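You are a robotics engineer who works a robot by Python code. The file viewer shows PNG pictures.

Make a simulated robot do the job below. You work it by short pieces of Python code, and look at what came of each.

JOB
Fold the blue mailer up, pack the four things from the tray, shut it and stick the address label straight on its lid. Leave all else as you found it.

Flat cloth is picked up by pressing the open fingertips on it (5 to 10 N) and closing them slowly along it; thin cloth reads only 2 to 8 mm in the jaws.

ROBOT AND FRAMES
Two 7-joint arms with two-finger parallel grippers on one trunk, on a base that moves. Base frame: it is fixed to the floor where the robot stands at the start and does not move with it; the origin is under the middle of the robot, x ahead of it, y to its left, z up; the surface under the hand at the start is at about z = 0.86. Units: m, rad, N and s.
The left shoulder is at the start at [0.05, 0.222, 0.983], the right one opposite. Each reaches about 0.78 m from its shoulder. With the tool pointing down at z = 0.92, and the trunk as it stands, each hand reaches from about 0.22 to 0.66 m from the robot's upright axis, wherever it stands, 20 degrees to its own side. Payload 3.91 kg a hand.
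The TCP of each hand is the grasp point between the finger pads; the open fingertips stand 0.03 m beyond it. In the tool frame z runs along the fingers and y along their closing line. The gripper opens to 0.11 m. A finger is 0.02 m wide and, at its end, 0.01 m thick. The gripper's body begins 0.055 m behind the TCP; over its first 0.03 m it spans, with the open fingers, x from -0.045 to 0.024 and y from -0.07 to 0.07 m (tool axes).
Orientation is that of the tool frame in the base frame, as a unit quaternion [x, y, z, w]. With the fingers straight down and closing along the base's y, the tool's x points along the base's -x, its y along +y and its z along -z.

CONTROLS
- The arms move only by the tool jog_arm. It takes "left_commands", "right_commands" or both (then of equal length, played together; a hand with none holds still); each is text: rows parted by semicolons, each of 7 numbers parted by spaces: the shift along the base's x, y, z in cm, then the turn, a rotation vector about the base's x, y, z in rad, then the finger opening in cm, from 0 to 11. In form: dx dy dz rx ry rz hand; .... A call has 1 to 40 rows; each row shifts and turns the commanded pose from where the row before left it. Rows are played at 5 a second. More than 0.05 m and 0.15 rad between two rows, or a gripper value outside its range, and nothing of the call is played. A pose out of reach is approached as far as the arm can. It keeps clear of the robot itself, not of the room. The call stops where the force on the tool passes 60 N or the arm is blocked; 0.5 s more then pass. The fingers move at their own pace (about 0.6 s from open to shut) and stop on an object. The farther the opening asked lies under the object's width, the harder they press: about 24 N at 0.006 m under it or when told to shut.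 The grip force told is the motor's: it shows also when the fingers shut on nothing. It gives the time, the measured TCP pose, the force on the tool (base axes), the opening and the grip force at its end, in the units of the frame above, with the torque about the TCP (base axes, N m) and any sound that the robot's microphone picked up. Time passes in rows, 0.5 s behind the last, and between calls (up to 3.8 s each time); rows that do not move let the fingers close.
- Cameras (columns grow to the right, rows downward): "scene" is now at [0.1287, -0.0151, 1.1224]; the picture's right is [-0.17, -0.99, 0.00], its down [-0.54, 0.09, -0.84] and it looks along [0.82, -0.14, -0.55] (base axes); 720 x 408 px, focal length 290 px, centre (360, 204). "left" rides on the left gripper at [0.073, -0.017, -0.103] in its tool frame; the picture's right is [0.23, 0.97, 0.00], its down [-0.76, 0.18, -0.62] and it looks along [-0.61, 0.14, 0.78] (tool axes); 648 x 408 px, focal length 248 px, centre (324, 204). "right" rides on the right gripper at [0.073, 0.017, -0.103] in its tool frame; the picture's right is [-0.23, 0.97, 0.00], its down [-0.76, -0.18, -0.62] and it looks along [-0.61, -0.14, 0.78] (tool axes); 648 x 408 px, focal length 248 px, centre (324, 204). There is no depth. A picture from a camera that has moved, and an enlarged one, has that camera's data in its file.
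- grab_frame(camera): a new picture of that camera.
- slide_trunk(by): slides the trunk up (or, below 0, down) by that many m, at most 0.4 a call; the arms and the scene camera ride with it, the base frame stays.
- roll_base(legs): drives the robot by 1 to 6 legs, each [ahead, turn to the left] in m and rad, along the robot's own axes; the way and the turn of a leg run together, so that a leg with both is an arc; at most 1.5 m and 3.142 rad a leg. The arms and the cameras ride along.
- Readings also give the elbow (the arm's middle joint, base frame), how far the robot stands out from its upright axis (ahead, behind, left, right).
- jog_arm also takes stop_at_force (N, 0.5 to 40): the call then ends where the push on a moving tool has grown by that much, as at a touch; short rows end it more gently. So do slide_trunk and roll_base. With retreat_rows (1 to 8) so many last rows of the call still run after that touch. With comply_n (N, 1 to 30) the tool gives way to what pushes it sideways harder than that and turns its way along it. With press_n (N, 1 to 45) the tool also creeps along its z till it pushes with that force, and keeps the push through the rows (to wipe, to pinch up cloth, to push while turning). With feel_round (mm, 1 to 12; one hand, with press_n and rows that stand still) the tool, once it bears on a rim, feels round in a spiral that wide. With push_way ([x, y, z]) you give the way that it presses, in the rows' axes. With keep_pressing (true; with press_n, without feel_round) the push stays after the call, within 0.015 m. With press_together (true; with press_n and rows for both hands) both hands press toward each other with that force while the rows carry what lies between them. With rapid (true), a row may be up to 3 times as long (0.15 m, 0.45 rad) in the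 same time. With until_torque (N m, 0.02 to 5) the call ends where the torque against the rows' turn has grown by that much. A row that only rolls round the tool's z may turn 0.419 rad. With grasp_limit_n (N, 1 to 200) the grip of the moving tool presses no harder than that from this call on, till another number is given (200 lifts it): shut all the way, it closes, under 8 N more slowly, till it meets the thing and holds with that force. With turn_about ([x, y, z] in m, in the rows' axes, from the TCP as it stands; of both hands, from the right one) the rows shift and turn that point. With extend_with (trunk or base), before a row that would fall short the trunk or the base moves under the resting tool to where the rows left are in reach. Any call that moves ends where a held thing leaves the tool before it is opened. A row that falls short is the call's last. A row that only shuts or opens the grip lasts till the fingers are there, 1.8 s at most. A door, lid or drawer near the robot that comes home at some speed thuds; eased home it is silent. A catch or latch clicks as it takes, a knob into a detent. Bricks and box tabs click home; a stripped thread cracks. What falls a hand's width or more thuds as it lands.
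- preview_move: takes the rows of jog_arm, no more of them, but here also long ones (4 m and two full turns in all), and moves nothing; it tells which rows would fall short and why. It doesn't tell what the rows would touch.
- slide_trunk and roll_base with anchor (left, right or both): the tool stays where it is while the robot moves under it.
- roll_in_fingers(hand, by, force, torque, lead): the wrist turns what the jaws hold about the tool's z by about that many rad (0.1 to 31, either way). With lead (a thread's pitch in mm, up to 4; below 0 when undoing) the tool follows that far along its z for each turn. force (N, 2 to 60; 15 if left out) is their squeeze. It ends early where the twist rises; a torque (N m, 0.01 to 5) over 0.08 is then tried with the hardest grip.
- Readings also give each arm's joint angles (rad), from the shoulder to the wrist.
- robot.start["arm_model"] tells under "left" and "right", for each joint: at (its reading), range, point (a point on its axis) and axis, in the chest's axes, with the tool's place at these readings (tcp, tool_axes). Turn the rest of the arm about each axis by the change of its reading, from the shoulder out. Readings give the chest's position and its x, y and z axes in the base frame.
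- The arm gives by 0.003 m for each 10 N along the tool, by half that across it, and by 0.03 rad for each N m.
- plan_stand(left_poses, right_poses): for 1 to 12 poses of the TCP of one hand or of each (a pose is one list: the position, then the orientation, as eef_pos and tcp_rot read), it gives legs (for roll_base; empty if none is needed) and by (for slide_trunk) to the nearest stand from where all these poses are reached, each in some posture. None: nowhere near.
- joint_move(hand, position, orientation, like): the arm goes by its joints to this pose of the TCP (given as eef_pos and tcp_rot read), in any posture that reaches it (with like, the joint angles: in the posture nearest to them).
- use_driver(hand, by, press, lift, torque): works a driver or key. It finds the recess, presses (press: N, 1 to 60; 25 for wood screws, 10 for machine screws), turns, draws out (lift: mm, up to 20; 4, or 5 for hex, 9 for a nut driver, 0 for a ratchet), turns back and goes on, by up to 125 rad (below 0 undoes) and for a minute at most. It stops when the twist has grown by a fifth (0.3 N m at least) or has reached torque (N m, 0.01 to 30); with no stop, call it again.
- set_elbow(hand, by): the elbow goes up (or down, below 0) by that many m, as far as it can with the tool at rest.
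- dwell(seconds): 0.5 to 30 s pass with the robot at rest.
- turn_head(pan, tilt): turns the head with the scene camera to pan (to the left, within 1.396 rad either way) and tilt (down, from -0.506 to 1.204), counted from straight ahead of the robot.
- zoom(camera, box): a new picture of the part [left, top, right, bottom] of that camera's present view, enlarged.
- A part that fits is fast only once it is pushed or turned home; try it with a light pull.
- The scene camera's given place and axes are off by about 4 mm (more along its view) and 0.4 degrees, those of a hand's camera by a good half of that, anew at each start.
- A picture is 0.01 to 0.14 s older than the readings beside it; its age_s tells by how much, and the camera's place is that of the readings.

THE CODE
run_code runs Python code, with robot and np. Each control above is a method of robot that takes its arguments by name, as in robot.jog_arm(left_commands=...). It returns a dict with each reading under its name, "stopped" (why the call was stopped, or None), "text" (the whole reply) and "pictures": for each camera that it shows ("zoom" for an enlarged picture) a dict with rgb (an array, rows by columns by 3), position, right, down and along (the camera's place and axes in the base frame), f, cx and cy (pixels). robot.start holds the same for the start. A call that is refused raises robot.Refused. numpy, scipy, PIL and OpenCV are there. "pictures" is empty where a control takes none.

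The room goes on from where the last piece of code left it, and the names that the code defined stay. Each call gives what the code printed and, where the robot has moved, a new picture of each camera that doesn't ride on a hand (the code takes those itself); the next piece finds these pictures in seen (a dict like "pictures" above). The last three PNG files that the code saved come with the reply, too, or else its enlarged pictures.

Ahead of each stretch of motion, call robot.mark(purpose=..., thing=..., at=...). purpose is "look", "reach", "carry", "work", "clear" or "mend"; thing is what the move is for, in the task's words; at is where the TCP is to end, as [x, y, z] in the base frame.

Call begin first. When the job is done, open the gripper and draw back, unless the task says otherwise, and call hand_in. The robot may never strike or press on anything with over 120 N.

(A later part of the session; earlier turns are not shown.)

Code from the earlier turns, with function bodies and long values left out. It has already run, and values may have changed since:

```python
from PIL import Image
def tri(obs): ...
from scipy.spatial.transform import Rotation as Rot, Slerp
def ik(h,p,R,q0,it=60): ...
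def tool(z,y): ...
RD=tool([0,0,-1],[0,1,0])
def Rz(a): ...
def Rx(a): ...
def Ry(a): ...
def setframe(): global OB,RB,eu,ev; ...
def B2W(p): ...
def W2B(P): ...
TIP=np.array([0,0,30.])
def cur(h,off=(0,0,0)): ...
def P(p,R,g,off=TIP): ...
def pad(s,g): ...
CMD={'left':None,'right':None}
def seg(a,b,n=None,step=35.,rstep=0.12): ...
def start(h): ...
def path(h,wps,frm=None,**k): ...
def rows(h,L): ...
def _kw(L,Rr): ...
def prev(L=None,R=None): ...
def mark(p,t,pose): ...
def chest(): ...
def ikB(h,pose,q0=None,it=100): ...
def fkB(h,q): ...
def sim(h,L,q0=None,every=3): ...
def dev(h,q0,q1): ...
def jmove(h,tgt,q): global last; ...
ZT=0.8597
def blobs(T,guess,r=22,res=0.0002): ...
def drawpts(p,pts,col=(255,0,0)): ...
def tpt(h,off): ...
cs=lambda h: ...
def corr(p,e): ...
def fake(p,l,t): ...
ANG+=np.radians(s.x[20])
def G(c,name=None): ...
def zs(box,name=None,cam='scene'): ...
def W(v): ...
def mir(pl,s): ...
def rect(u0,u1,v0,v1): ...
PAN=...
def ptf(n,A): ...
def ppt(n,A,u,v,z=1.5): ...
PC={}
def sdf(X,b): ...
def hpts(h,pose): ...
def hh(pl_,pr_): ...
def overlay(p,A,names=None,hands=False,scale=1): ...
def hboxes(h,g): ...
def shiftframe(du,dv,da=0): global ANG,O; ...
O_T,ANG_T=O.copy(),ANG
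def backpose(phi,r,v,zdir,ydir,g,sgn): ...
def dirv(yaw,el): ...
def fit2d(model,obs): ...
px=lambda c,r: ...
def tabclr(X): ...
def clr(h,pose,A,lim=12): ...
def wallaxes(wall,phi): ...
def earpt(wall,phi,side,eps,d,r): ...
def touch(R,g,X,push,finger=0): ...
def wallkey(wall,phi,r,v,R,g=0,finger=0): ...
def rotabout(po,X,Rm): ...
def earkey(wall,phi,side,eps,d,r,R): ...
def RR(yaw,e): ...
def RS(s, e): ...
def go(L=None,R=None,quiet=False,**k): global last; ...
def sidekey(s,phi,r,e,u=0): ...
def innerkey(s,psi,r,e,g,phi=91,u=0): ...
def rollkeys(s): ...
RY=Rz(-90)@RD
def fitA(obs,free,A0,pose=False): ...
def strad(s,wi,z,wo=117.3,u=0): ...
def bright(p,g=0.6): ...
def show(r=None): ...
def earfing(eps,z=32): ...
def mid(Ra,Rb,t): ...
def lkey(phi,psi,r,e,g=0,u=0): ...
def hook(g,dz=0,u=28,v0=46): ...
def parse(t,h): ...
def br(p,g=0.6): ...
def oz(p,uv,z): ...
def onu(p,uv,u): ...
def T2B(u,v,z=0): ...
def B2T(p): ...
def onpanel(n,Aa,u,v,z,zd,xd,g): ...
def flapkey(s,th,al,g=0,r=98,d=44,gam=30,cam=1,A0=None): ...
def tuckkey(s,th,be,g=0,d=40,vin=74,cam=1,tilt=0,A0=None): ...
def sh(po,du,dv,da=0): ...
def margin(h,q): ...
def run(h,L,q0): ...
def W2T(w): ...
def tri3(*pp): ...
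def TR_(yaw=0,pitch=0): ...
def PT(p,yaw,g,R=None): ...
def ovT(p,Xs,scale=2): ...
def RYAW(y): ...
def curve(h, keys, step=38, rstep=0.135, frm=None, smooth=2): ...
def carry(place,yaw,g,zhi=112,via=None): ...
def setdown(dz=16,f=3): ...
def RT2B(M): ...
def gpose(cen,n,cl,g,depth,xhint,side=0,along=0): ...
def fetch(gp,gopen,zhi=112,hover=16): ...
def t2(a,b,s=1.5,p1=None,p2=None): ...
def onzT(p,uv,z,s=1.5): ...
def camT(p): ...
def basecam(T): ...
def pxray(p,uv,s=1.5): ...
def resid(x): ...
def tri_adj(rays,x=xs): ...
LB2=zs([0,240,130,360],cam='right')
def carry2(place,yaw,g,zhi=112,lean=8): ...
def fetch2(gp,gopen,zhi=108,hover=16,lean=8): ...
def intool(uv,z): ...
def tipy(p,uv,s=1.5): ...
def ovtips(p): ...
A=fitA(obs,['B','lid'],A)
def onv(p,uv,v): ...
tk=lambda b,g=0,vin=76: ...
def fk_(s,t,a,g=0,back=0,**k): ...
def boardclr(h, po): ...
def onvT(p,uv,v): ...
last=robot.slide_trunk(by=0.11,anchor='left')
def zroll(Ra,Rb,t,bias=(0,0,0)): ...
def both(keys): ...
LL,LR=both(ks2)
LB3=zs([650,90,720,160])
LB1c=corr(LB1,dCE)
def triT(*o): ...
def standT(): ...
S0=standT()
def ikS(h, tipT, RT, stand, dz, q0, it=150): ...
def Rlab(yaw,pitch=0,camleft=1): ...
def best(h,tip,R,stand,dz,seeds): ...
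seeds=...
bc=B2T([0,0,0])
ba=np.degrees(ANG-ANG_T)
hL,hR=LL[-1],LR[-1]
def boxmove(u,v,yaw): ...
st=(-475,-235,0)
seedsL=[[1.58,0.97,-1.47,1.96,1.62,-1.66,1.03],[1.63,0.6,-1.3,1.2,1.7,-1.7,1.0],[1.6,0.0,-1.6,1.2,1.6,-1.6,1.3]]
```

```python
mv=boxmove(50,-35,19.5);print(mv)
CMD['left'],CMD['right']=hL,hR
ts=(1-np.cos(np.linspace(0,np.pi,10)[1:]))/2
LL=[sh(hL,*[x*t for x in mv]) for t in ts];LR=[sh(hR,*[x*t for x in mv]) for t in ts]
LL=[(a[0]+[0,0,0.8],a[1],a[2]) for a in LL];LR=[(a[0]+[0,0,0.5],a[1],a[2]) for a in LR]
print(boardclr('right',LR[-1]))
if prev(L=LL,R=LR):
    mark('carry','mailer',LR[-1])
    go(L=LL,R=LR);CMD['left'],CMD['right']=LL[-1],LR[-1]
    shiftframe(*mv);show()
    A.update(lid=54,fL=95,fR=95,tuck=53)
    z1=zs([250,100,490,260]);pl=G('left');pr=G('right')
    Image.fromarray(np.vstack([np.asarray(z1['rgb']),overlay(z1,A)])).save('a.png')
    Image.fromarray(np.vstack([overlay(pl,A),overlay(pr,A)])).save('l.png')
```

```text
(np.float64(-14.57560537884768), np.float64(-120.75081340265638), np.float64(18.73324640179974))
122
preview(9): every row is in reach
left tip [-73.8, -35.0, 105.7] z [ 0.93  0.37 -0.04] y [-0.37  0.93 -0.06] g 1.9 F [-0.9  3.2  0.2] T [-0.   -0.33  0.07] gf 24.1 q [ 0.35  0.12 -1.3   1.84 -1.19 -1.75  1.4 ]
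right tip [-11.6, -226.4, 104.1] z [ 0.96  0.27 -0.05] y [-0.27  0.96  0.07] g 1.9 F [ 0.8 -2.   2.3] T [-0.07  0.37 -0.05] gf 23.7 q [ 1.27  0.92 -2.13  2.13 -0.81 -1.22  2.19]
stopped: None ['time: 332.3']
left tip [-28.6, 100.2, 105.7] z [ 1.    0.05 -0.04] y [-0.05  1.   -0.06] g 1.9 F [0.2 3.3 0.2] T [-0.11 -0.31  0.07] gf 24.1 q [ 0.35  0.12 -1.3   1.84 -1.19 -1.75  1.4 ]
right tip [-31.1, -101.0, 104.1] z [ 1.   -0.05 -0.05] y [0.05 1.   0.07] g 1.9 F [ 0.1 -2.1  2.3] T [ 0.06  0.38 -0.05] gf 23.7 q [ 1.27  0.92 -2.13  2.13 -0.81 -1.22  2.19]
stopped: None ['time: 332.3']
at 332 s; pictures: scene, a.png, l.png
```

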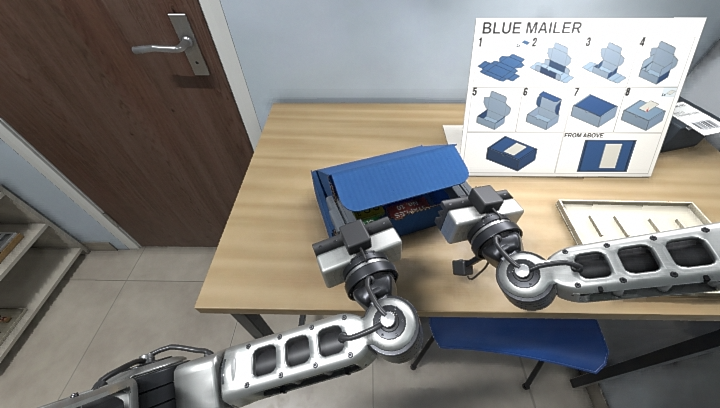

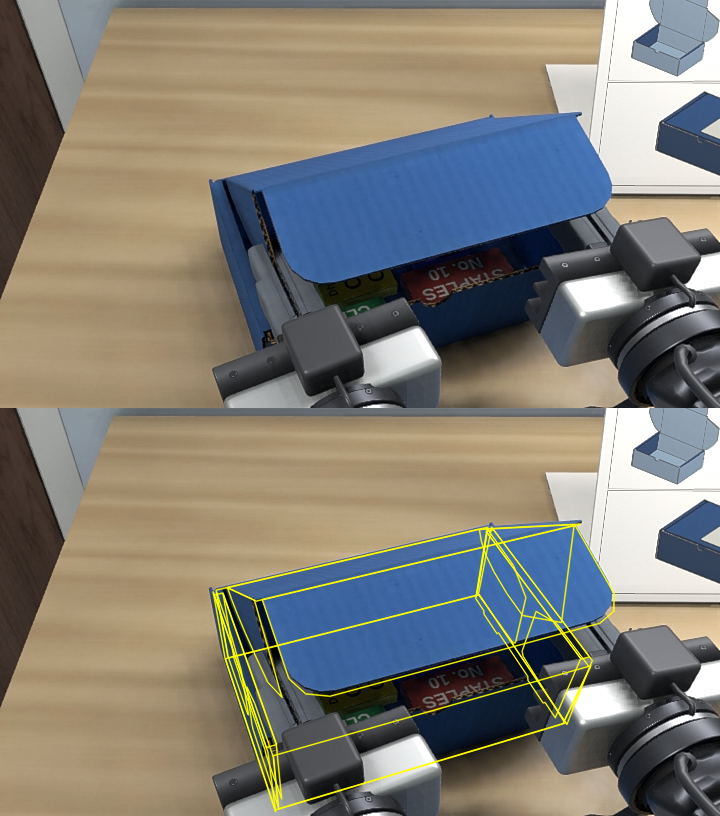

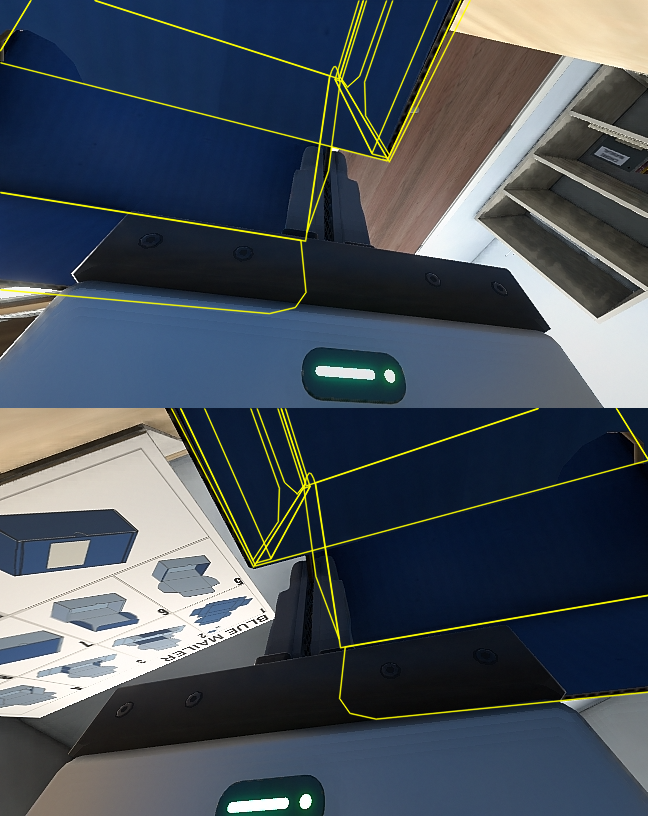

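```python
def roof(t,b,s1=30,s2=42,v=8,lift=0,dg=0):
    Aa=dict(A,lid=t,tuck=b,fL=89,fR=89);P1=ppt('lid',Aa,291.5-s1,v,0.15);P2=ppt('tuck',Aa,291.5+s2,v,0.15)
    y=P1-P2;g=np.linalg.norm(y);y/=g;x=np.array([0,1.,0]);z=np.cross(x,y)
    return P((P1+P2)/2-z*lift,np.column_stack([x,y,z]),g+dg),Aa
def onefinger(t,pitch,g,s1=30,v=8,dz=0,b=90):
    Aa=dict(A,lid=t,tuck=b,fL=89,fR=89);P1=ppt('lid',Aa,291.5-s1,v,0.15);R=Ry(-pitch)@RY
    return P(P1+[0,0,dz],R,g,off=(0,g/2,30)),Aa
RS_=[(53,54),(53,66),(53,78),(54,90),(55,100),(58,105),(63,105),(68,104),(72,102)]
for t,b in RS_:
    po,Aa=roof(t,b);print((t,b),np.round(po[0]+po[1]@TIP),np.round(po[1][:,2],2),round(po[2],1),'tip',np.round(ppt('tuck',Aa,359,0)),clr('left',po,Aa,lim=9))
for k in[(73,24,54),(76,10,64),(82,0,70),(92.5,0,70)]:
    po,Aa=onefinger(*k,b=93);print(k,np.round(po[0]+po[1]@TIP),clr('left',po,Aa,lim=9))
cL=CMD['left'];z=cL[1][:,2];r0=roof(53,54,lift=14)[0]
o1=(cL[0]+[0,1,0],cL[1],14.);o2=(cL[0]-z*20+[0,1.5,0],cL[1],14.);o3=(cL[0]-z*42+[0,2,1],cL[1],14.)
ks=[P([-78,135,122],mid(cL[1],r0[1],0.15),20),P([-78,142,175],mid(cL[1],r0[1],0.5),35),P([-62,95,212],mid(cL[1],r0[1],0.82),55),P([-48,20,200],r0[1],r0[2]),r0]
LL=[o1,o2,o3]+curve('left',ks,frm=o3,step=30)
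for w in LL:print(np.round(w[0]+w[1]@TIP),clr('left',w,A,lim=10),hh(w,CMD['right'])[0])
prev(L=LL+[roof(*k)[0] for k in RS_]);q=sim('left',LL,every=4);sim('left',[roof(*k)[0] for k in RS_],q,every=4)
```

```text
(53, 54) [-43.   8. 153.] [-0.13  0.   -0.99] 65.6 tip [-100.    0.  149.] ['f+/lid -0', 'f-/tuck 1']
(53, 66) [-41.   8. 149.] [-0.01  0.   -1.  ] 62.2 tip [-95.   0. 136.] ['f+/lid -0', 'f-/tuck 1']
(53, 78) [-39.   8. 145.] [ 0.12  0.   -0.99] 58.1 tip [-87.   0. 124.] ['f+/lid -0', 'f-/tuck 1']
(54, 90) [-37.   8. 140.] [ 0.27  0.   -0.96] 53.5 tip [-78.   0. 112.] ['f+/lid -0', 'f-/tuck 1']
(55, 100) [-35.   8. 135.] [ 0.39  0.   -0.92] 49.2 tip [-69.   0. 103.] ['f+/lid -0', 'f-/tuck 1']
(58, 105) [-37.   8. 129.] [ 0.5   0.   -0.87] 46.9 tip [-64.   0.  93.] ['f+/lid -0', 'f-/tuck 1']
(63, 105) [-41.   8. 119.] [ 0.57  0.   -0.82] 46.9 tip [-65.   0.  80.] ['f+/lid -0', 'f-/tuck 1']
(68, 104) [-45.   8. 108.] [ 0.63  0.   -0.78] 47.4 tip [-67.   0.  68.] ['f+/lid -0', 'f-/tuck 1']
(72, 102) [-48.   8. 100.] [ 0.66  0.   -0.75] 48.3 tip [-68.   0.  58.] ['f-/F 5', 'f+/lid -0', 'f-/tuck 1']
(73, 24, 54) [-55.   8. 103.] ['f+/lid -0']
(76, 10, 64) [-64.   8. 103.] ['f+/lid -0']
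(82, 0, 70) [-70.   8.  97.] ['f+/lid -0']
(92.5, 0, 70) [-72.   8.  76.] ['f+/lid -0']
[-30. 101. 104.] ['f+/fL 6', 'f-/fL 5'] 70
[-50. 100. 105.] ['f+/fL 7', 'f-/fL 4'] 70
[-72. 100. 107.] [] 71
[-74. 113. 113.] [] 93
[-76. 124. 120.] [] 113
[-76. 131. 127.] [] 126
[-77. 134. 135.] [] 137
[-77. 137. 144.] [] 148
[-77. 138. 153.] [] 156
[-76. 137. 161.] [] 156
[-76. 135. 169.] [] 155
[-75. 132. 177.] [] 154
[-73. 126. 184.] [] 150
[-70. 119. 191.] [] 147
[-67. 110. 198.] [] 143
[-64.  99. 203.] [] 137
[-61.  85. 206.] [] 130
[-57.  68. 207.] [] 119
[-52.  43. 203.] [] 102
[-47.  20. 192.] [] 83
[-41.   8. 167.] [] 60
preview(30): left hand would fall short: row 9, 10, 11, 12, 13, 14, 15, 16, 17, 18, 19, 20, 21, 22, 23, 24, 25, 26, 27, 28, 29, 30 (row 9: joint 4 at its end (1 is at the shoulder); short by 0.005 m and 0.052 rad; another posture of the arm reaches the last pose; with extend_with the robot looks for a place from which the rows are in reach)
0 [ 0.35  0.12 -1.3   1.85 -1.19 -1.75  1.4 ] err 0.0000 elbow [-222.  372.   62.]
4 [ 0.28  0.22 -1.35  2.19 -1.09 -1.79  1.1 ] err 0.0000 elbow [-231.  409.   59.]
8 [ 0.39  0.25 -1.09  2.51 -0.45 -1.93  0.58] err 0.0043 elbow [-197.  407.   73.]
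9 [ 0.44  0.19 -0.97  2.51 -0.27 -2.01  0.45] err 0.0094 elbow [-188.  387.   77.]
10 [ 0.22 -0.14 -0.7   2.51 -0.41 -2.01 -0.1 ] err 0.0064 elbow [-271.  315.   58.]
11 [ 0.13 -0.4  -0.57  2.5  -0.52 -2.01 -0.48] err 0.0071 elbow [-319.  255.   75.]
12 [ 0.15 -0.4  -0.52  2.44 -0.45 -2.01 -0.54] err 0.0339 elbow [-313.  254.   76.]
13 [ 0.18 -0.4  -0.48  2.37 -0.39 -2.01 -0.58] err 0.0601 elbow [-304.  252.   78.]
14 [ 0.24 -0.4  -0.45  2.27 -0.32 -2.01 -0.62] err 0.0853 elbow [-291.  248.   82.]
15 [ 0.31 -0.4  -0.41  2.15 -0.25 -2.01 -0.64] err 0.1081 elbow [-271.  242.   88.]
16 [ 0.43 -0.4  -0.38  1.96 -0.16 -2.01 -0.64] err 0.1271 elbow [-243.  233.  102.]
17 [ 0.69 -0.4  -0.36  1.6   0.02 -2.01 -0.55] err 0.1383 elbow [-190.  216.  143.]
20 [ 1.37 -0.02 -1.11  1.24  1.35 -1.94 -0.05] err 0.0000 elbow [-58. 277. 290.]
0 [ 1.34 -0.01 -1.12  1.26  1.34 -1.92 -0.05] err 0.0000 elbow [-59. 279. 282.]
4 [ 1.37  0.01 -1.37  1.61  0.97 -1.87  0.2 ] err 0.0000 elbow [-56. 284. 285.]
8 [ 1.34 -0.05 -1.63  1.72  0.68 -1.9   0.41] err 0.0000 elbow [-66. 267. 271.]
at 332 s; pictures: scene
```

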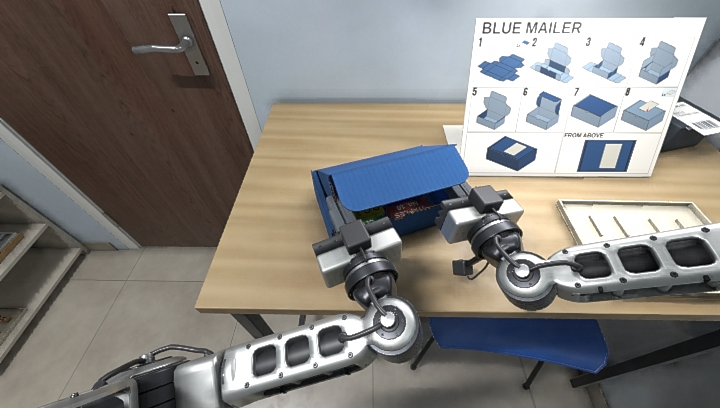

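```python
def lean(po,deg,about):
    Rm=Rot.from_rotvec(po[1][:,1]*np.radians(deg)).as_matrix();return rotabout(po,about,Rm)
def roofL(t,b,ln=10,**k):
    po,Aa=roof(t,b,**k);tip=po[0]+po[1]@TIP
    p2=lean(po,-ln,tip+po[1][:,0]*8)   # about the pads' left corners
    return p2,Aa
r0=roofL(53,54,lift=14)[0];print(np.round(r0[1],2))
for bias in(-0.5,-0.8):
    ks=[P(p,zroll(cL[1],r0[1],t,(0,bias,0)),g_) for p,t,g_ in[([-74,128,116],0.1,18),([-72,138,140],0.27,26),([-68,132,178],0.5,38),([-58,90,208],0.76,55)]]+[P([-48,22,200],r0[1],r0[2]),r0]
    LL=[o1,o2,o3]+curve('left',ks,frm=o3,step=30)
    print(bias,len(LL),[(i,clr('left',w,A,lim=9)) for i,w in enumerate(LL) if clr('left',w,A,lim=9)],min(hh(w,CMD['right'])[0] for w in LL))
    ok=prev(L=LL+[roofL(*k)[0] for k in RS_]);q=sim('left',LL,every=4);sim('left',[roofL(*k)[0] for k in RS_],q,every=4)
    if ok:break
for t,b in RS_[::2]:
    po,Aa=roofL(t,b);print((t,b),np.round(po[0]+po[1]@TIP),clr('left',po,Aa,lim=9))
```

```text
[[-0.02  0.99 -0.13]
 [ 0.98  0.   -0.17]
 [-0.17 -0.13 -0.98]]
-0.5 21 [(0, ['f+/fL 6', 'f-/fL 5']), (1, ['f+/fL 7', 'f-/fL 4'])] 62
preview(30): left hand would fall short: row 9, 10, 11, 12, 13, 14, 15, 16, 17, 18 (row 9: joint 4 at its end (1 is at the shoulder); short by 0.007 m and 0.087 rad; another posture of the arm reaches the last pose; with extend_with the robot looks for a place from which the rows are in reach)
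0 [ 0.35  0.12 -1.3   1.85 -1.19 -1.75  1.4 ] err 0.0000 elbow [-222.  372.   62.]
4 [ 0.3   0.27 -1.38  2.18 -1.11 -1.73  1.16] err 0.0000 elbow [-225.  422.   62.]
8 [ 0.54  0.57 -1.34  2.51 -0.46 -1.6   0.92] err 0.0109 elbow [-151.  486.  120.]
9 [ 0.84  0.65 -1.47  2.51 -0.2  -1.57  1.04] err 0.0244 elbow [-100.  489.  176.]
10 [ 1.12  0.73 -1.57  2.51  0.09 -1.44  1.09] err 0.0311 elbow [-70. 499. 238.]
11 [ 1.3   0.8  -1.58  2.51  0.36 -1.28  1.02] err 0.0281 elbow [-64. 515. 282.]
12 [ 1.42  0.86 -1.55  2.51  0.61 -1.19  0.89] err 0.0152 elbow [-65. 527. 309.]
16 [ 1.69  0.64 -1.5   2.09  1.49 -1.19  0.3 ] err 0.0000 elbow [-42. 467. 373.]
20 [ 1.67  0.19 -1.56  1.42  1.8  -1.44 -0.02] err 0.0000 elbow [-37. 334. 369.]
0 [ 1.65  0.19 -1.58  1.43  1.78 -1.41 -0.01] err 0.0000 elbow [-37. 334. 363.]
4 [ 1.78  0.13 -1.8   1.77  1.29 -1.33  0.42] err 0.0000 elbow [-46. 318. 399.]
8 [ 1.77 -0.05 -1.99  1.88  0.95 -1.45  0.76] err 0.0000 elbow [-61. 269. 390.]
-0.8 22 [(0, ['f+/fL 6', 'f-/fL 5']), (1, ['f+/fL 7', 'f-/fL 4'])] 62
preview(31): left hand would fall short: row 9, 10, 11, 12, 13, 14, 15, 16, 17, 18, 19, 20 (row 9: joint 4 at its end (1 is at the shoulder); short by 0.005 m and 0.052 rad; another posture of the arm reaches the last pose; with extend_with the robot looks for a place from which the rows are in reach)
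0 [ 0.35  0.12 -1.3   1.85 -1.19 -1.75  1.4 ] err 0.0000 elbow [-222.  372.   62.]
4 [ 0.3   0.3  -1.39  2.17 -1.11 -1.69  1.22] err 0.0000 elbow [-222.  429.   64.]
8 [ 0.55  0.73 -1.43  2.51 -0.57 -1.38  1.09] err 0.0063 elbow [-152.  527.  142.]
9 [ 0.88  0.83 -1.64  2.51 -0.42 -1.29  1.22] err 0.0190 elbow [-107.  535.  201.]
10 [ 1.17  0.9  -1.82  2.51 -0.27 -1.12  1.28] err 0.0261 elbow [-86. 545. 259.]
11 [ 1.38  0.98 -1.89  2.51 -0.07 -0.91  1.21] err 0.0263 elbow [-86. 560. 300.]
12 [ 1.5   1.03 -1.84  2.51  0.23 -0.78  0.98] err 0.0186 elbow [-92. 571. 322.]
13 [ 1.65  1.03 -1.84  2.51  0.55 -0.74  0.79] err 0.0035 elbow [-90. 570. 348.]
16 [ 2.03  0.72 -1.93  2.19  1.52 -0.72  0.21] err 0.0001 elbow [-67. 496. 439.]
20 [ 1.96  0.22 -1.87  1.52  2.11 -1.21 -0.08] err 0.0000 elbow [-53. 350. 448.]
21 [ 1.91  0.15 -1.89  1.42  2.1  -1.21 -0.11] err 0.0000 elbow [-52. 328. 432.]
0 [ 1.89  0.15 -1.91  1.43  2.08 -1.18 -0.1 ] err 0.0000 elbow [-50. 327. 426.]
4 [ 2.13 -0.02 -2.14  1.77  1.58 -0.94  0.47] err 0.0000 elbow [-91. 289. 489.]
8 [ 2.15 -0.29 -2.28  1.88  1.2  -1.04  0.98] err 0.0000 elbow [-130.  221.  483.]
(53, 54) [-43.   8. 154.] ['f+/lid -0', 'f-/tuck 1']
(53, 78) [-39.   8. 146.] ['f+/lid -0', 'f-/tuck 1']
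(55, 100) [-36.   8. 137.] ['f+/lid -0', 'f-/tuck 1']
(63, 105) [-42.   8. 120.] ['f+/lid -0', 'f-/tuck 1']
(72, 102) [-49.   8. 101.] ['f-/F 5', 'f+/lid -0', 'f-/tuck 1']
at 332 s; pictures: scene
```

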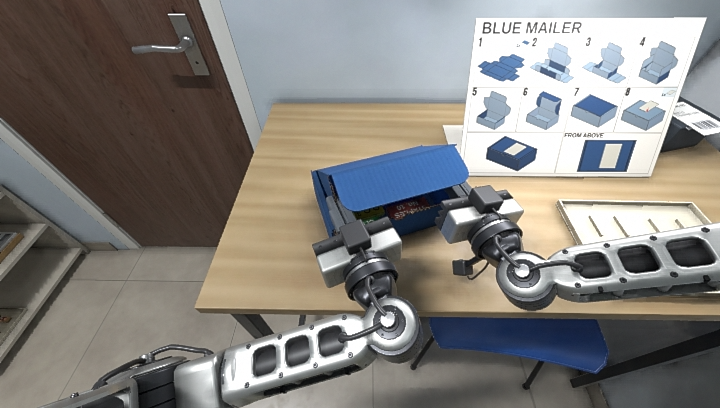

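```python
for bias,uu in((-0.5,-30),(-0.6,-15),(-0.35,-25)):
    ks=[P(p,zroll(cL[1],r0[1],t,(0,bias,0)),g_) for p,t,g_ in[([-74,132,114],0.08,18),([uu-18,146,135],0.25,26),([uu,140,180],0.48,38),([uu-8,92,212],0.76,55)]]+[P([-45,22,200],r0[1],r0[2]),r0]
    LL=[o1,o2,o3]+curve('left',ks,frm=o3,step=30)
    print(bias,len(LL),[(i,clr('left',w,A,lim=12)) for i,w in enumerate(LL) if clr('left',w,A,lim=12)],min(hh(w,CMD['right'])[0] for w in LL))
    ok=prev(L=LL+[roofL(*k)[0] for k in RS_])
    if ok:break
q=sim('left',LL,every=3)
```

```text
-0.5 21 [(0, ['f+/fL 6', 'f-/fL 5']), (1, ['f+/fL 7', 'f-/fL 4'])] 62
preview(30): left hand would fall short: row 9, 10, 11, 12, 13, 14, 15, 16, 17 (row 9: joint 4 at its end (1 is at the shoulder); short by 0.006 m and 0.052 rad; another posture of the arm reaches the last pose; with extend_with the robot looks for a place from which the rows are in reach)
-0.6 21 [(0, ['f+/fL 6', 'f-/fL 5']), (1, ['f+/fL 7', 'f-/fL 4'])] 62
preview(30): left hand would fall short: row 10, 11, 12 (row 10: joint 4 at its end (1 is at the shoulder); short by 0.012 m and 0.105 rad; another posture of the arm reaches the last pose; with extend_with the robot looks for a place from which the rows are in reach)
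-0.35 20 [(0, ['f+/fL 6', 'f-/fL 5']), (1, ['f+/fL 7', 'f-/fL 4'])] 62
preview(29): left hand would fall short: row 10, 11, 12 (row 10: joint 4 at its end (1 is at the shoulder); short by 0.015 m and 0.14 rad; another posture of the arm reaches the last pose; with extend_with the robot looks for a place from which the rows are in reach)
0 [ 0.35  0.12 -1.3   1.85 -1.19 -1.75  1.4 ] err 0.0000 elbow [-222.  372.   62.]
3 [ 0.29  0.19 -1.37  2.06 -1.2  -1.8   1.23] err 0.0000 elbow [-234.  400.   58.]
6 [ 0.36  0.43 -1.24  2.4  -0.73 -1.67  0.91] err 0.0000 elbow [-196.  461.   82.]
8 [ 0.49  0.54 -1.08  2.51 -0.26 -1.64  0.72] err 0.0013 elbow [-160.  480.  111.]
9 [ 0.65  0.61 -1.05  2.51  0.03 -1.63  0.71] err 0.0063 elbow [-127.  488.  143.]
10 [ 0.75  0.65 -0.98  2.51  0.3  -1.61  0.65] err 0.0021 elbow [-109.  495.  167.]
12 [ 0.91  0.63 -0.87  2.4   0.75 -1.64  0.46] err 0.0000 elbow [-82. 481. 198.]
15 [ 1.14  0.43 -0.86  2.04  1.17 -1.78  0.23] err 0.0000 elbow [-50. 414. 237.]
18 [ 1.3   0.11 -0.97  1.49  1.34 -1.9   0.03] err 0.0000 elbow [-48. 316. 271.]
19 [ 1.27  0.07 -1.01  1.42  1.31 -1.86 -0.02] err 0.0000 elbow [-53. 306. 263.]
at 332 s; pictures: scene
```

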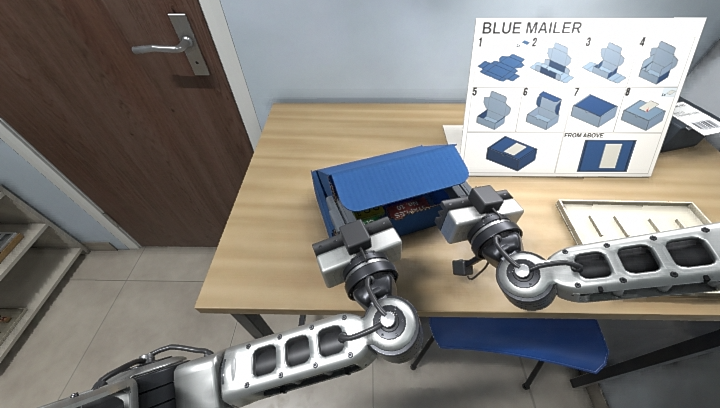

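```python
def mind(h,pose,Aa):
    d=99
    for n in PAN:
        R,t=ptf(n,Aa);X=((PC[n][::3]@R.T+t)-pose[0])@pose[1]
        for k,bs in hboxes(h,pose[2]).items():d=min(d,min(sdf(X,b).min() for b in bs)-1.5)
    return min(d,min(tabclr(X) for X in hpts(h,pose).values()))
res=[]
for bias in(-0.45,-0.7):
  for u1,u2,z2 in((-30,5,150),(-20,20,150),(-15,15,130),(-30,10,175)):
    ks=[P(p,zroll(cL[1],r0[1],t,(0,bias,0)),g_) for p,t,g_ in[([-72,132,112],0.07,18),([u1,144,118],0.22,24),([u2,138,z2],0.46,34),([u2-22,105,205],0.74,52)]]+[P([-42,26,205],r0[1],r0[2]),r0]
    L_=[o1,o2,o3]+curve('left',ks,frm=o3,step=32);q=None;m=9;er=0
    for w in L_:
        q,e=ikB('left',w,q);m=min(m,margin('left',q));er=max(er,e)
    c=min(mind('left',w,A) for w in L_[2:-1]);res.append((m,c,L_));print(bias,u1,u2,z2,len(L_),round(m,2),'%.4f'%er,round(c))
m,c,LL=max([r for r in res if r[1]>9],key=lambda r:r[0]);print(m,c)
prev(L=LL+[roofL(*k)[0] for k in RS_])
```

```text
-0.45 -30 5 150 21 0.06 0.0000 6
-0.45 -20 20 150 21 0.09 0.0000 11
-0.45 -15 15 130 21 0.11 0.0000 4
-0.45 -30 10 175 21 0.04 0.0001 12
-0.7 -30 5 150 22 0.06 0.0001 9
-0.7 -20 20 150 22 0.09 0.0001 14
-0.7 -15 15 130 22 0.11 0.0001 7
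-0.7 -30 10 175 22 0.05 0.0001 15
0.09066582791344402 10.98533869297833
preview(30): every row is in reach
at 332 s; pictures: scene
```

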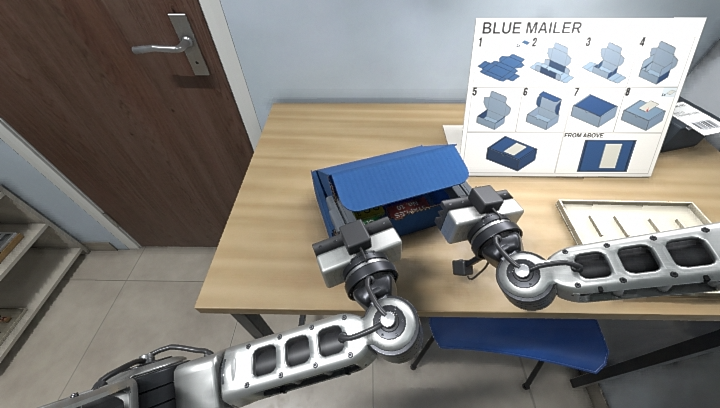

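```python
LL=res[5][2]
assert prev(L=LL+[roofL(*k)[0] for k in RS_])
mark('reach','lid and tuck flap',roofL(53,54)[0])
go(L=LL)
z1=zs([270,110,490,260]);pl=G('left')
A.update(fL=88)
Image.fromarray(np.vstack([np.asarray(z1['rgb']),overlay(z1,A)])).save('a.png')
Image.fromarray(overlay(pl,A,scale=2)).save('l.png')
```

```text
preview(31): every row is in reach
left tip [-40.7, 7.2, 168.7] z [-0.14 -0.18 -0.98] y [ 0.99 -0.01 -0.14] g 65.4 F [ 0.6 -0.4 -0.4] T [-0.   -0.01  0.02] gf 0.1 q [ 1.54  0.18 -1.38  1.41  1.65 -1.58 -0.  ]
right tip [-31.4, -100.6, 104.1] z [ 1.   -0.05 -0.05] y [0.05 1.   0.07] g 1.9 F [-1.  -0.3  1.3] T [0.02 0.05 0.09] gf 24.4 q [ 1.28  0.92 -2.14  2.14 -0.81 -1.21  2.18]
stopped: None ['time: 337.2']
at 337 s; pictures: scene, a.png, l.png
```

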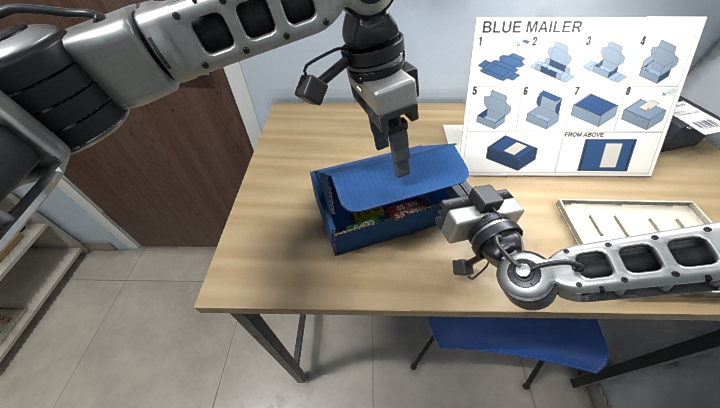

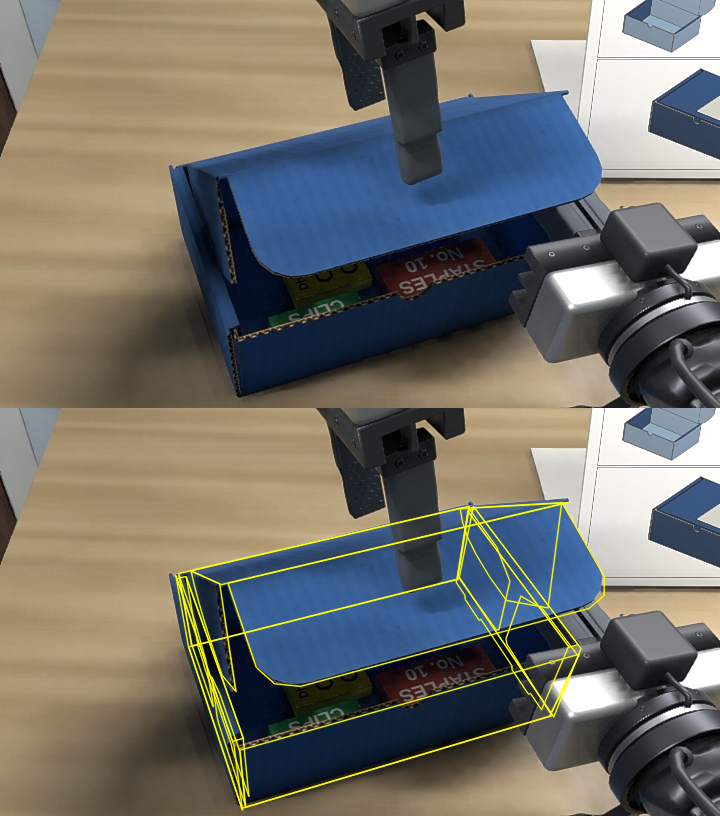

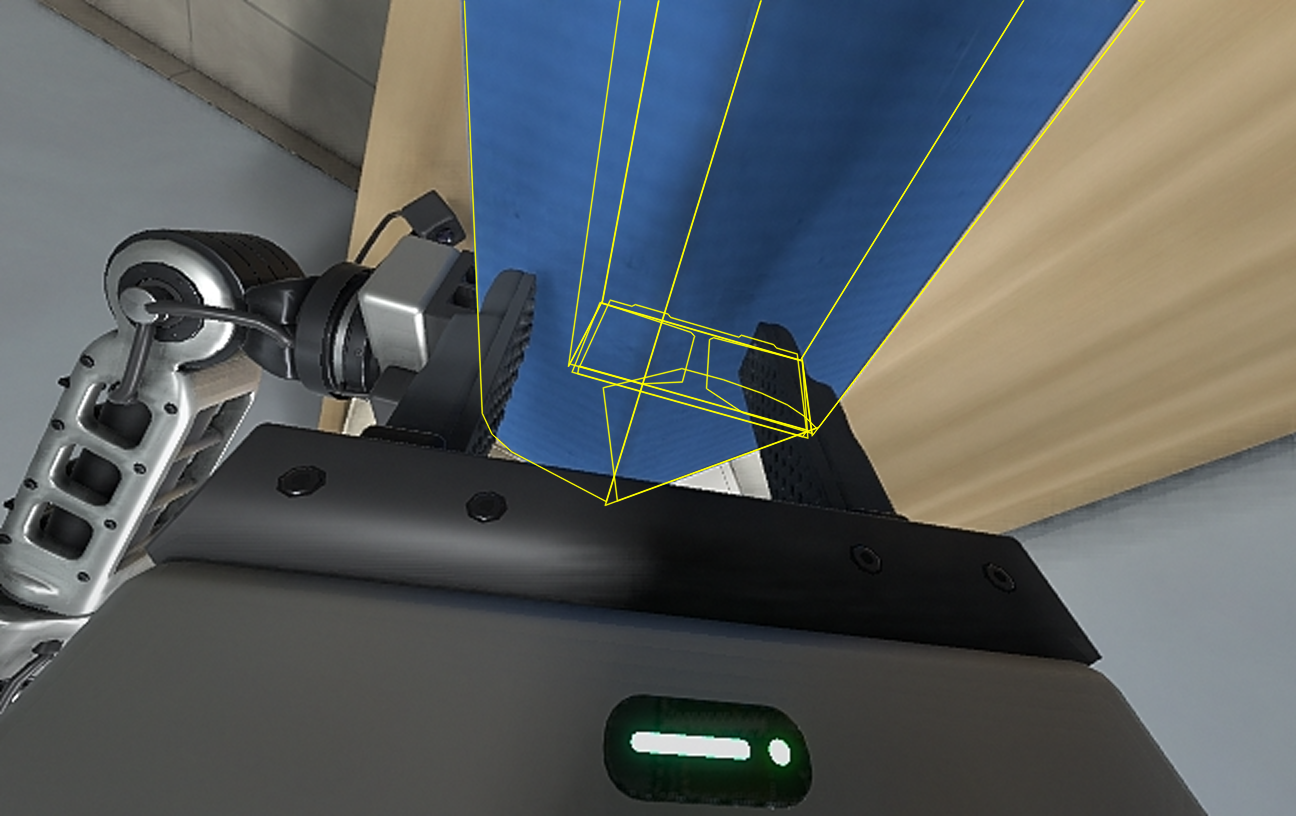

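```python
cR=CMD['right'];z=cR[1][:,2]
o1=(cR[0]+[0,-1,0],cR[1],14.);o2=(cR[0]-z*20+[0,-2,0],cR[1],14.);o3=(cR[0]-z*43+[0,-3,1],cR[1],14.)
o4=(cR[0]-z*52+[0,-30,6],cR[1],16.);o5=(cR[0]-z*58+[0,-66,14],cR[1],18.)
r1=roofL(54,54,lift=0.5)[0]
LL=seg(CMD['left'],r1,n=2)+[r1]*6;LR=[cR]*3+[o1,o2,o3,o4,o5]
for w in LR[3:]:print(clr('right',w,A,lim=10))
if prev(L=LL,R=LR):
    mark('clear','right side flap of the lid',o5)
    go(L=LL,R=LR)
    z1=zs([290,125,490,265]);pl=G('left');pr=G('right')
    A.update(fR=88)
    Image.fromarray(np.vstack([np.asarray(z1['rgb']),overlay(z1,A)])).save('a.png')
    Image.fromarray(np.vstack([overlay(pl,A),overlay(pr,A)])).save('l.png')
```

```text
['f+/fR 5', 'f-/fR 6']
['f+/fR 4', 'f-/fR 7']
[]
[]
[]
preview(8): every row is in reach
right off by [-2.5 -0.8  0.1]
left tip [-44.9, 6.7, 152.9] z [-0.12 -0.17 -0.98] y [ 0.99 -0.01 -0.12] g 65.5 F [-0.5 -1.   1.5] T [-0.04  0.02 -0.03] gf 0.4 q [ 1.53  0.18 -1.42  1.44  1.63 -1.53  0.01]
right tip [-90.3, -163.4, 120.8] z [ 1.   -0.05 -0.05] y [0.05 1.   0.07] g 17.9 F [ 0.4  0.7 -0.4] T [ 0.02 -0.02 -0.03] gf 0.0 q [ 1.23  1.28 -2.11  2.24 -1.04 -1.02  2.29]
stopped: None ['time: 339.6']
at 340 s; pictures: scene, a.png, l.png
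```

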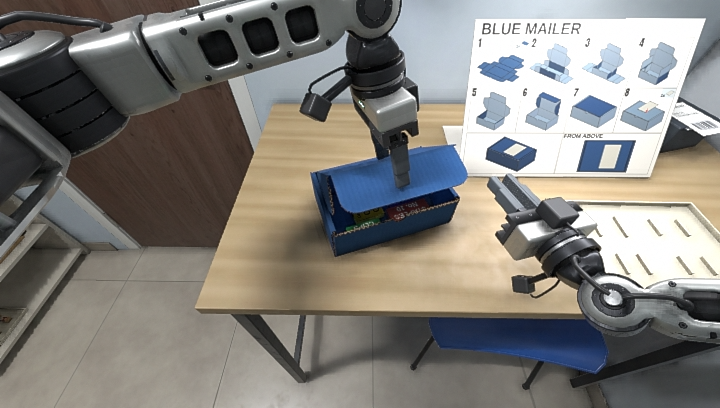

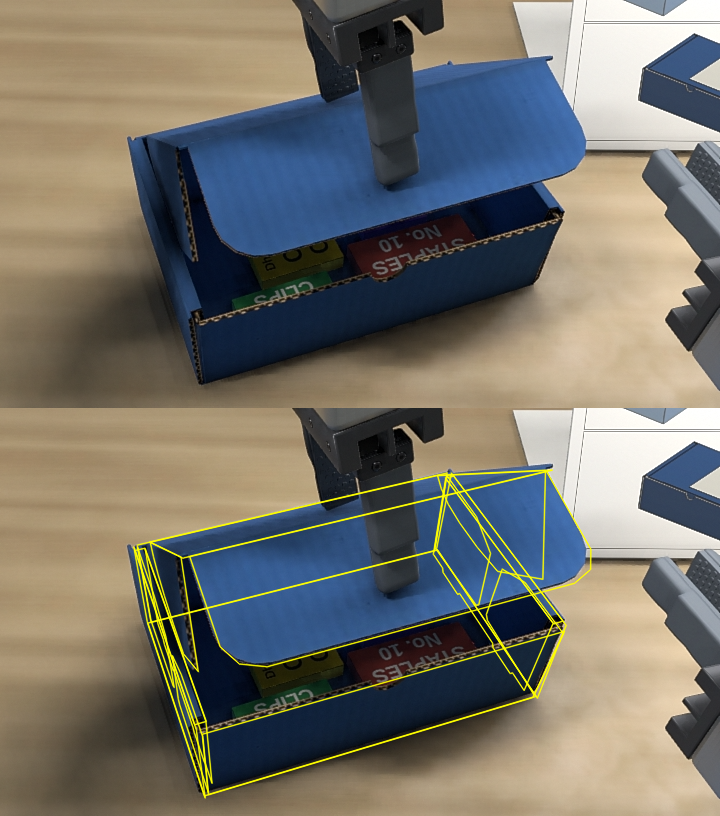

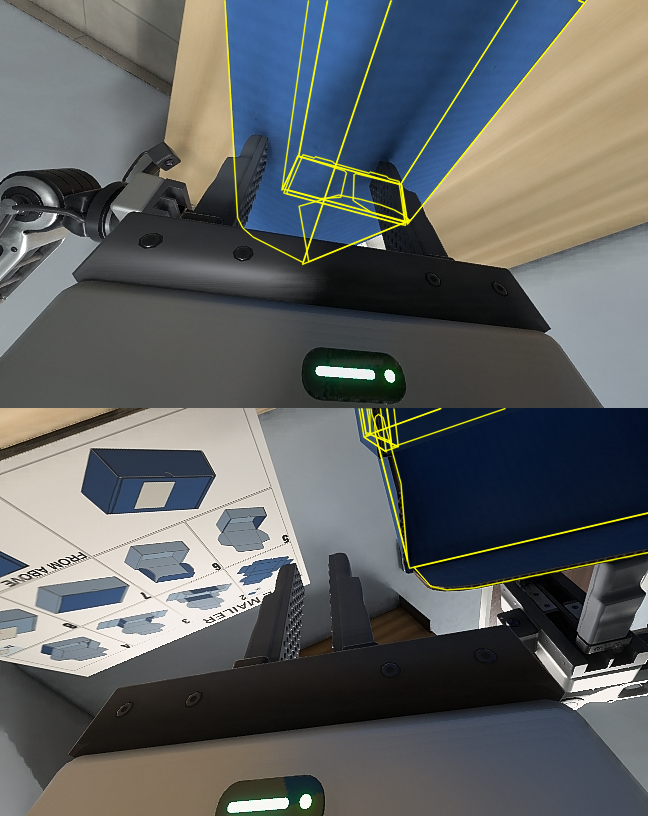

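```python
obs=[(z1,'F',(-146.3,112),(200,322)),(z1,'F',(-146.3,-112),(561,219)),(z1,'base',(-75.5,114.5),(201,381)),(z1,'base',(-75.5,-114.5),(535,284)),(z1,'lid',(291.5,103.5),(180,149)),(z1,'lid',(291.5,-103.5),(552,59)),(z1,'oL',(75.5,188),(131,140)),(z1,'tuck',(359,82),(262,255)),(z1,'tuck',(359,-82),(560,178))]
A=fitA(obs,['F','lid','tuck'],A,pose=True)
c=CMD['left'];print(np.round(c[0]+c[1]@TIP,1),np.round(roofL(54,54)[0][0]+roofL(54,54)[0][1]@TIP,1))
ks=[(54,64),(54,74),(54,83),(54.5,91),(55,98),(56.5,105)]
L=[roofL(*k)[0] for k in ks];print([round(w[2],1) for w in L])
mark('work','tuck flap of the lid',roofL(72,102)[0])
go(L=L)
z1=zs([290,125,490,265]);pl=G('left');pr=G('right')
A1=roofL(*ks[-1])[1]
Image.fromarray(np.vstack([np.asarray(z1['rgb']),overlay(z1,A1)])).save('a.png')
Image.fromarray(np.vstack([overlay(pl,A1),overlay(pr,A1)])).save('l.png')
```

```text
{'F': 85.8, 'lid': 54.2, 'tuck': 59.9} [4.3 0.4 0.1] res [ 0.1 -0.2 -0.1  0.2  1.1  2.1 -1.   0.8  0.1 -1.6 -2.5 -0.4  0.5 -3.2
  0.2  2.2  1.5 -0.1]
[-48.2   7.8 152.5] [-44.    8.1 152. ]
[62.8, 59.6, 56.3, 53.1, 50.1, 46.9]
left off by [ 0.3 -0.5  2.7]
left tip [-35.7, 7.6, 135.7] z [ 0.47 -0.18 -0.87] y [ 0.88 -0.    0.47] g 46.4 F [-0.7 -1.   1.6] T [-0.    0.07 -0.01] gf 0.0 q [ 1.61  0.14 -1.66  1.8   1.07 -1.51  0.4 ]
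right tip [-93.1, -164.1, 122.6] z [ 1.   -0.05 -0.05] y [0.06 1.   0.07] g 17.9 F [ 0.   0.1 -0.2] T [-0.02  0.01  0.03] gf 0.1 q [ 1.23  1.28 -2.11  2.24 -1.04 -1.02  2.28]
stopped: None ['time: 341.1']
at 341 s; pictures: scene, a.png, l.png
```

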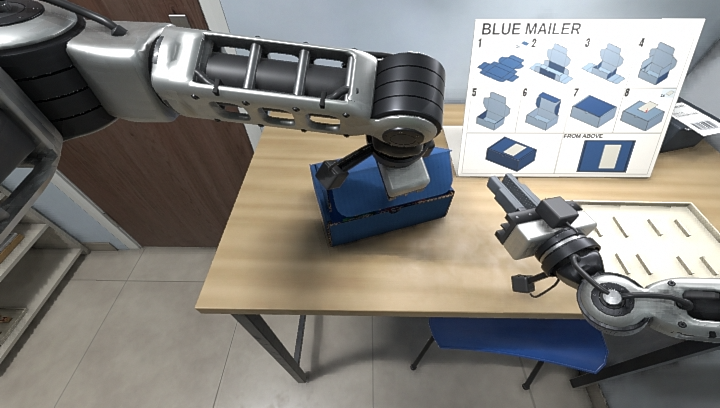

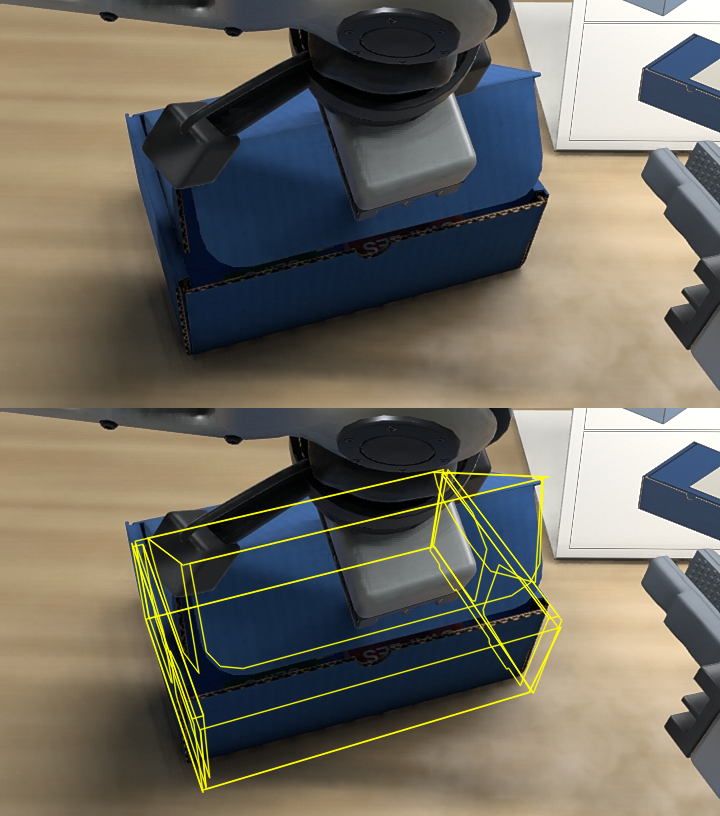

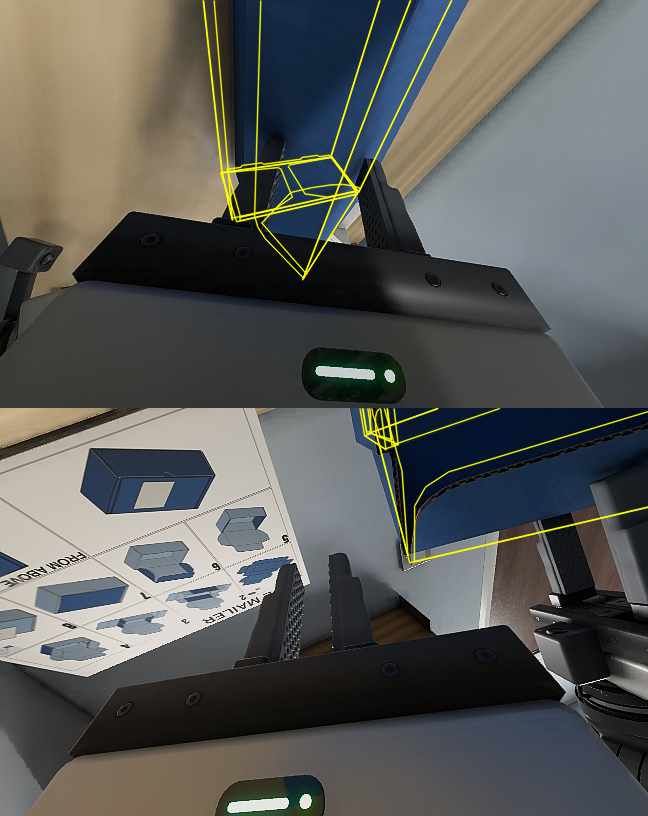

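```python
z2=zs([300,150,390,255]);z3=zs([410,135,470,225])
obs=[(z1,'F',(-146.3,112),(188,293)),(z1,'F',(-146.3,-112),(546,198)),(z1,'base',(-75.5,114.5),(190,353)),(z1,'base',(-75.5,-114.5),(521,266)),(z1,'lid',(291.5,-103.5),(540,74)),(z1,'oL',(75.5,188),(127,115)),(z1,'tuck',(359,82),(238,265)),(z1,'tuck',(343,100),(199,244)),(pr,'lid',(291.5,-103.5),(408,159)),(pr,'tuck',(359,-82),(462,70))]
A=fitA(obs,['F','lid','tuck'],dict(A,tuck=88,lid=58),pose=True)
Image.fromarray(np.vstack([overlay(z1,A),overlay(z2,A)])).save('a.png')
Image.fromarray(np.vstack([overlay(pl,A),overlay(pr,A)])).save('l.png')
po=cur('left');Rl_,tl_=ptf('lid',A);Rt_,tt_=ptf('tuck',A)
print('f+ in lid',np.round(Rl_.T@(po[0]+po[1]@np.array([8,po[2]/2,30])-tl_),1),'f- in tuck',np.round(Rt_.T@(po[0]+po[1]@np.array([8,-po[2]/2,30])-tt_),1))
Rw=tool(dirv(8,16),[0,1,0]) if False else None
zd=dirv(8,16);yd=np.array([-np.sin(np.radians(8)),np.cos(np.radians(8)),0]);Rw=np.column_stack([np.cross(yd,zd),yd,zd]);print(np.round(Rw,2))
def wtop(dz): return P([-56,-113.8,76.4+dz],Rw,0,off=(9.5,4.6,30))
print(clr('right',wtop(0),A,lim=14),hh(cur('left'),wtop(0)),hh(roofL(72,102)[0],wtop(0)),clr('right',wtop(0),roofL(72,102)[1],lim=14))
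LR=curve('right',[P([-72,-140,112],mid(CMD['right'][1],Rw,0.6),8),wtop(18),wtop(7)],step=22);prev(R=LR)
print([clr('right',w,A,lim=10) for w in LR])
```

```text
{'F': 89.2, 'lid': 59.3, 'tuck': 86.2} [14.6 -0.6 -2.1] res [ -1.4  -1.7  -0.8   2.8   0.9   4.4   1.    5.6  -1.1  -2.    2.5   0.4
   1.1  -1.7   1.3  -1.6   0.5 -11.9  -1.2   0.9]
f+ in lid [275.3  14.9   0.6] f- in tuck [331.7  13.5  -1.8]
[[-0.27 -0.14  0.95]
 [-0.04  0.99  0.13]
 [-0.96  0.   -0.28]]
['f+/F 6', 'f-/F 10', 'f+/tuck 11', 'f+/eFR 4', 'f-/eFR 7', 'f+/oR -0', 'f-/oR 3', 'f+/sR -0', 'f-/sR 3', 'f+/iR -0', 'f-/iR 9', 'f+/fR 1', 'f-/fR 11'] (81, 'f-', 'body') (55, 'xbox', 'body') ['f+/F 6', 'f-/F 10', 'f+/tuck 8', 'f+/eFR 4', 'f-/eFR 7', 'f+/oR -0', 'f-/oR 3', 'f+/sR -0', 'f-/sR 3', 'f+/iR -0', 'f-/iR 9', 'f+/fR 2', 'f-/fR 12']
preview(4): every row is in reach
[[], [], [], ['f+/oR 7', 'f-/oR 7', 'f+/sR 6', 'f-/sR 7', 'f+/iR 6', 'f+/fR 1']]
at 341 s; pictures: scene, a.png, l.png
```

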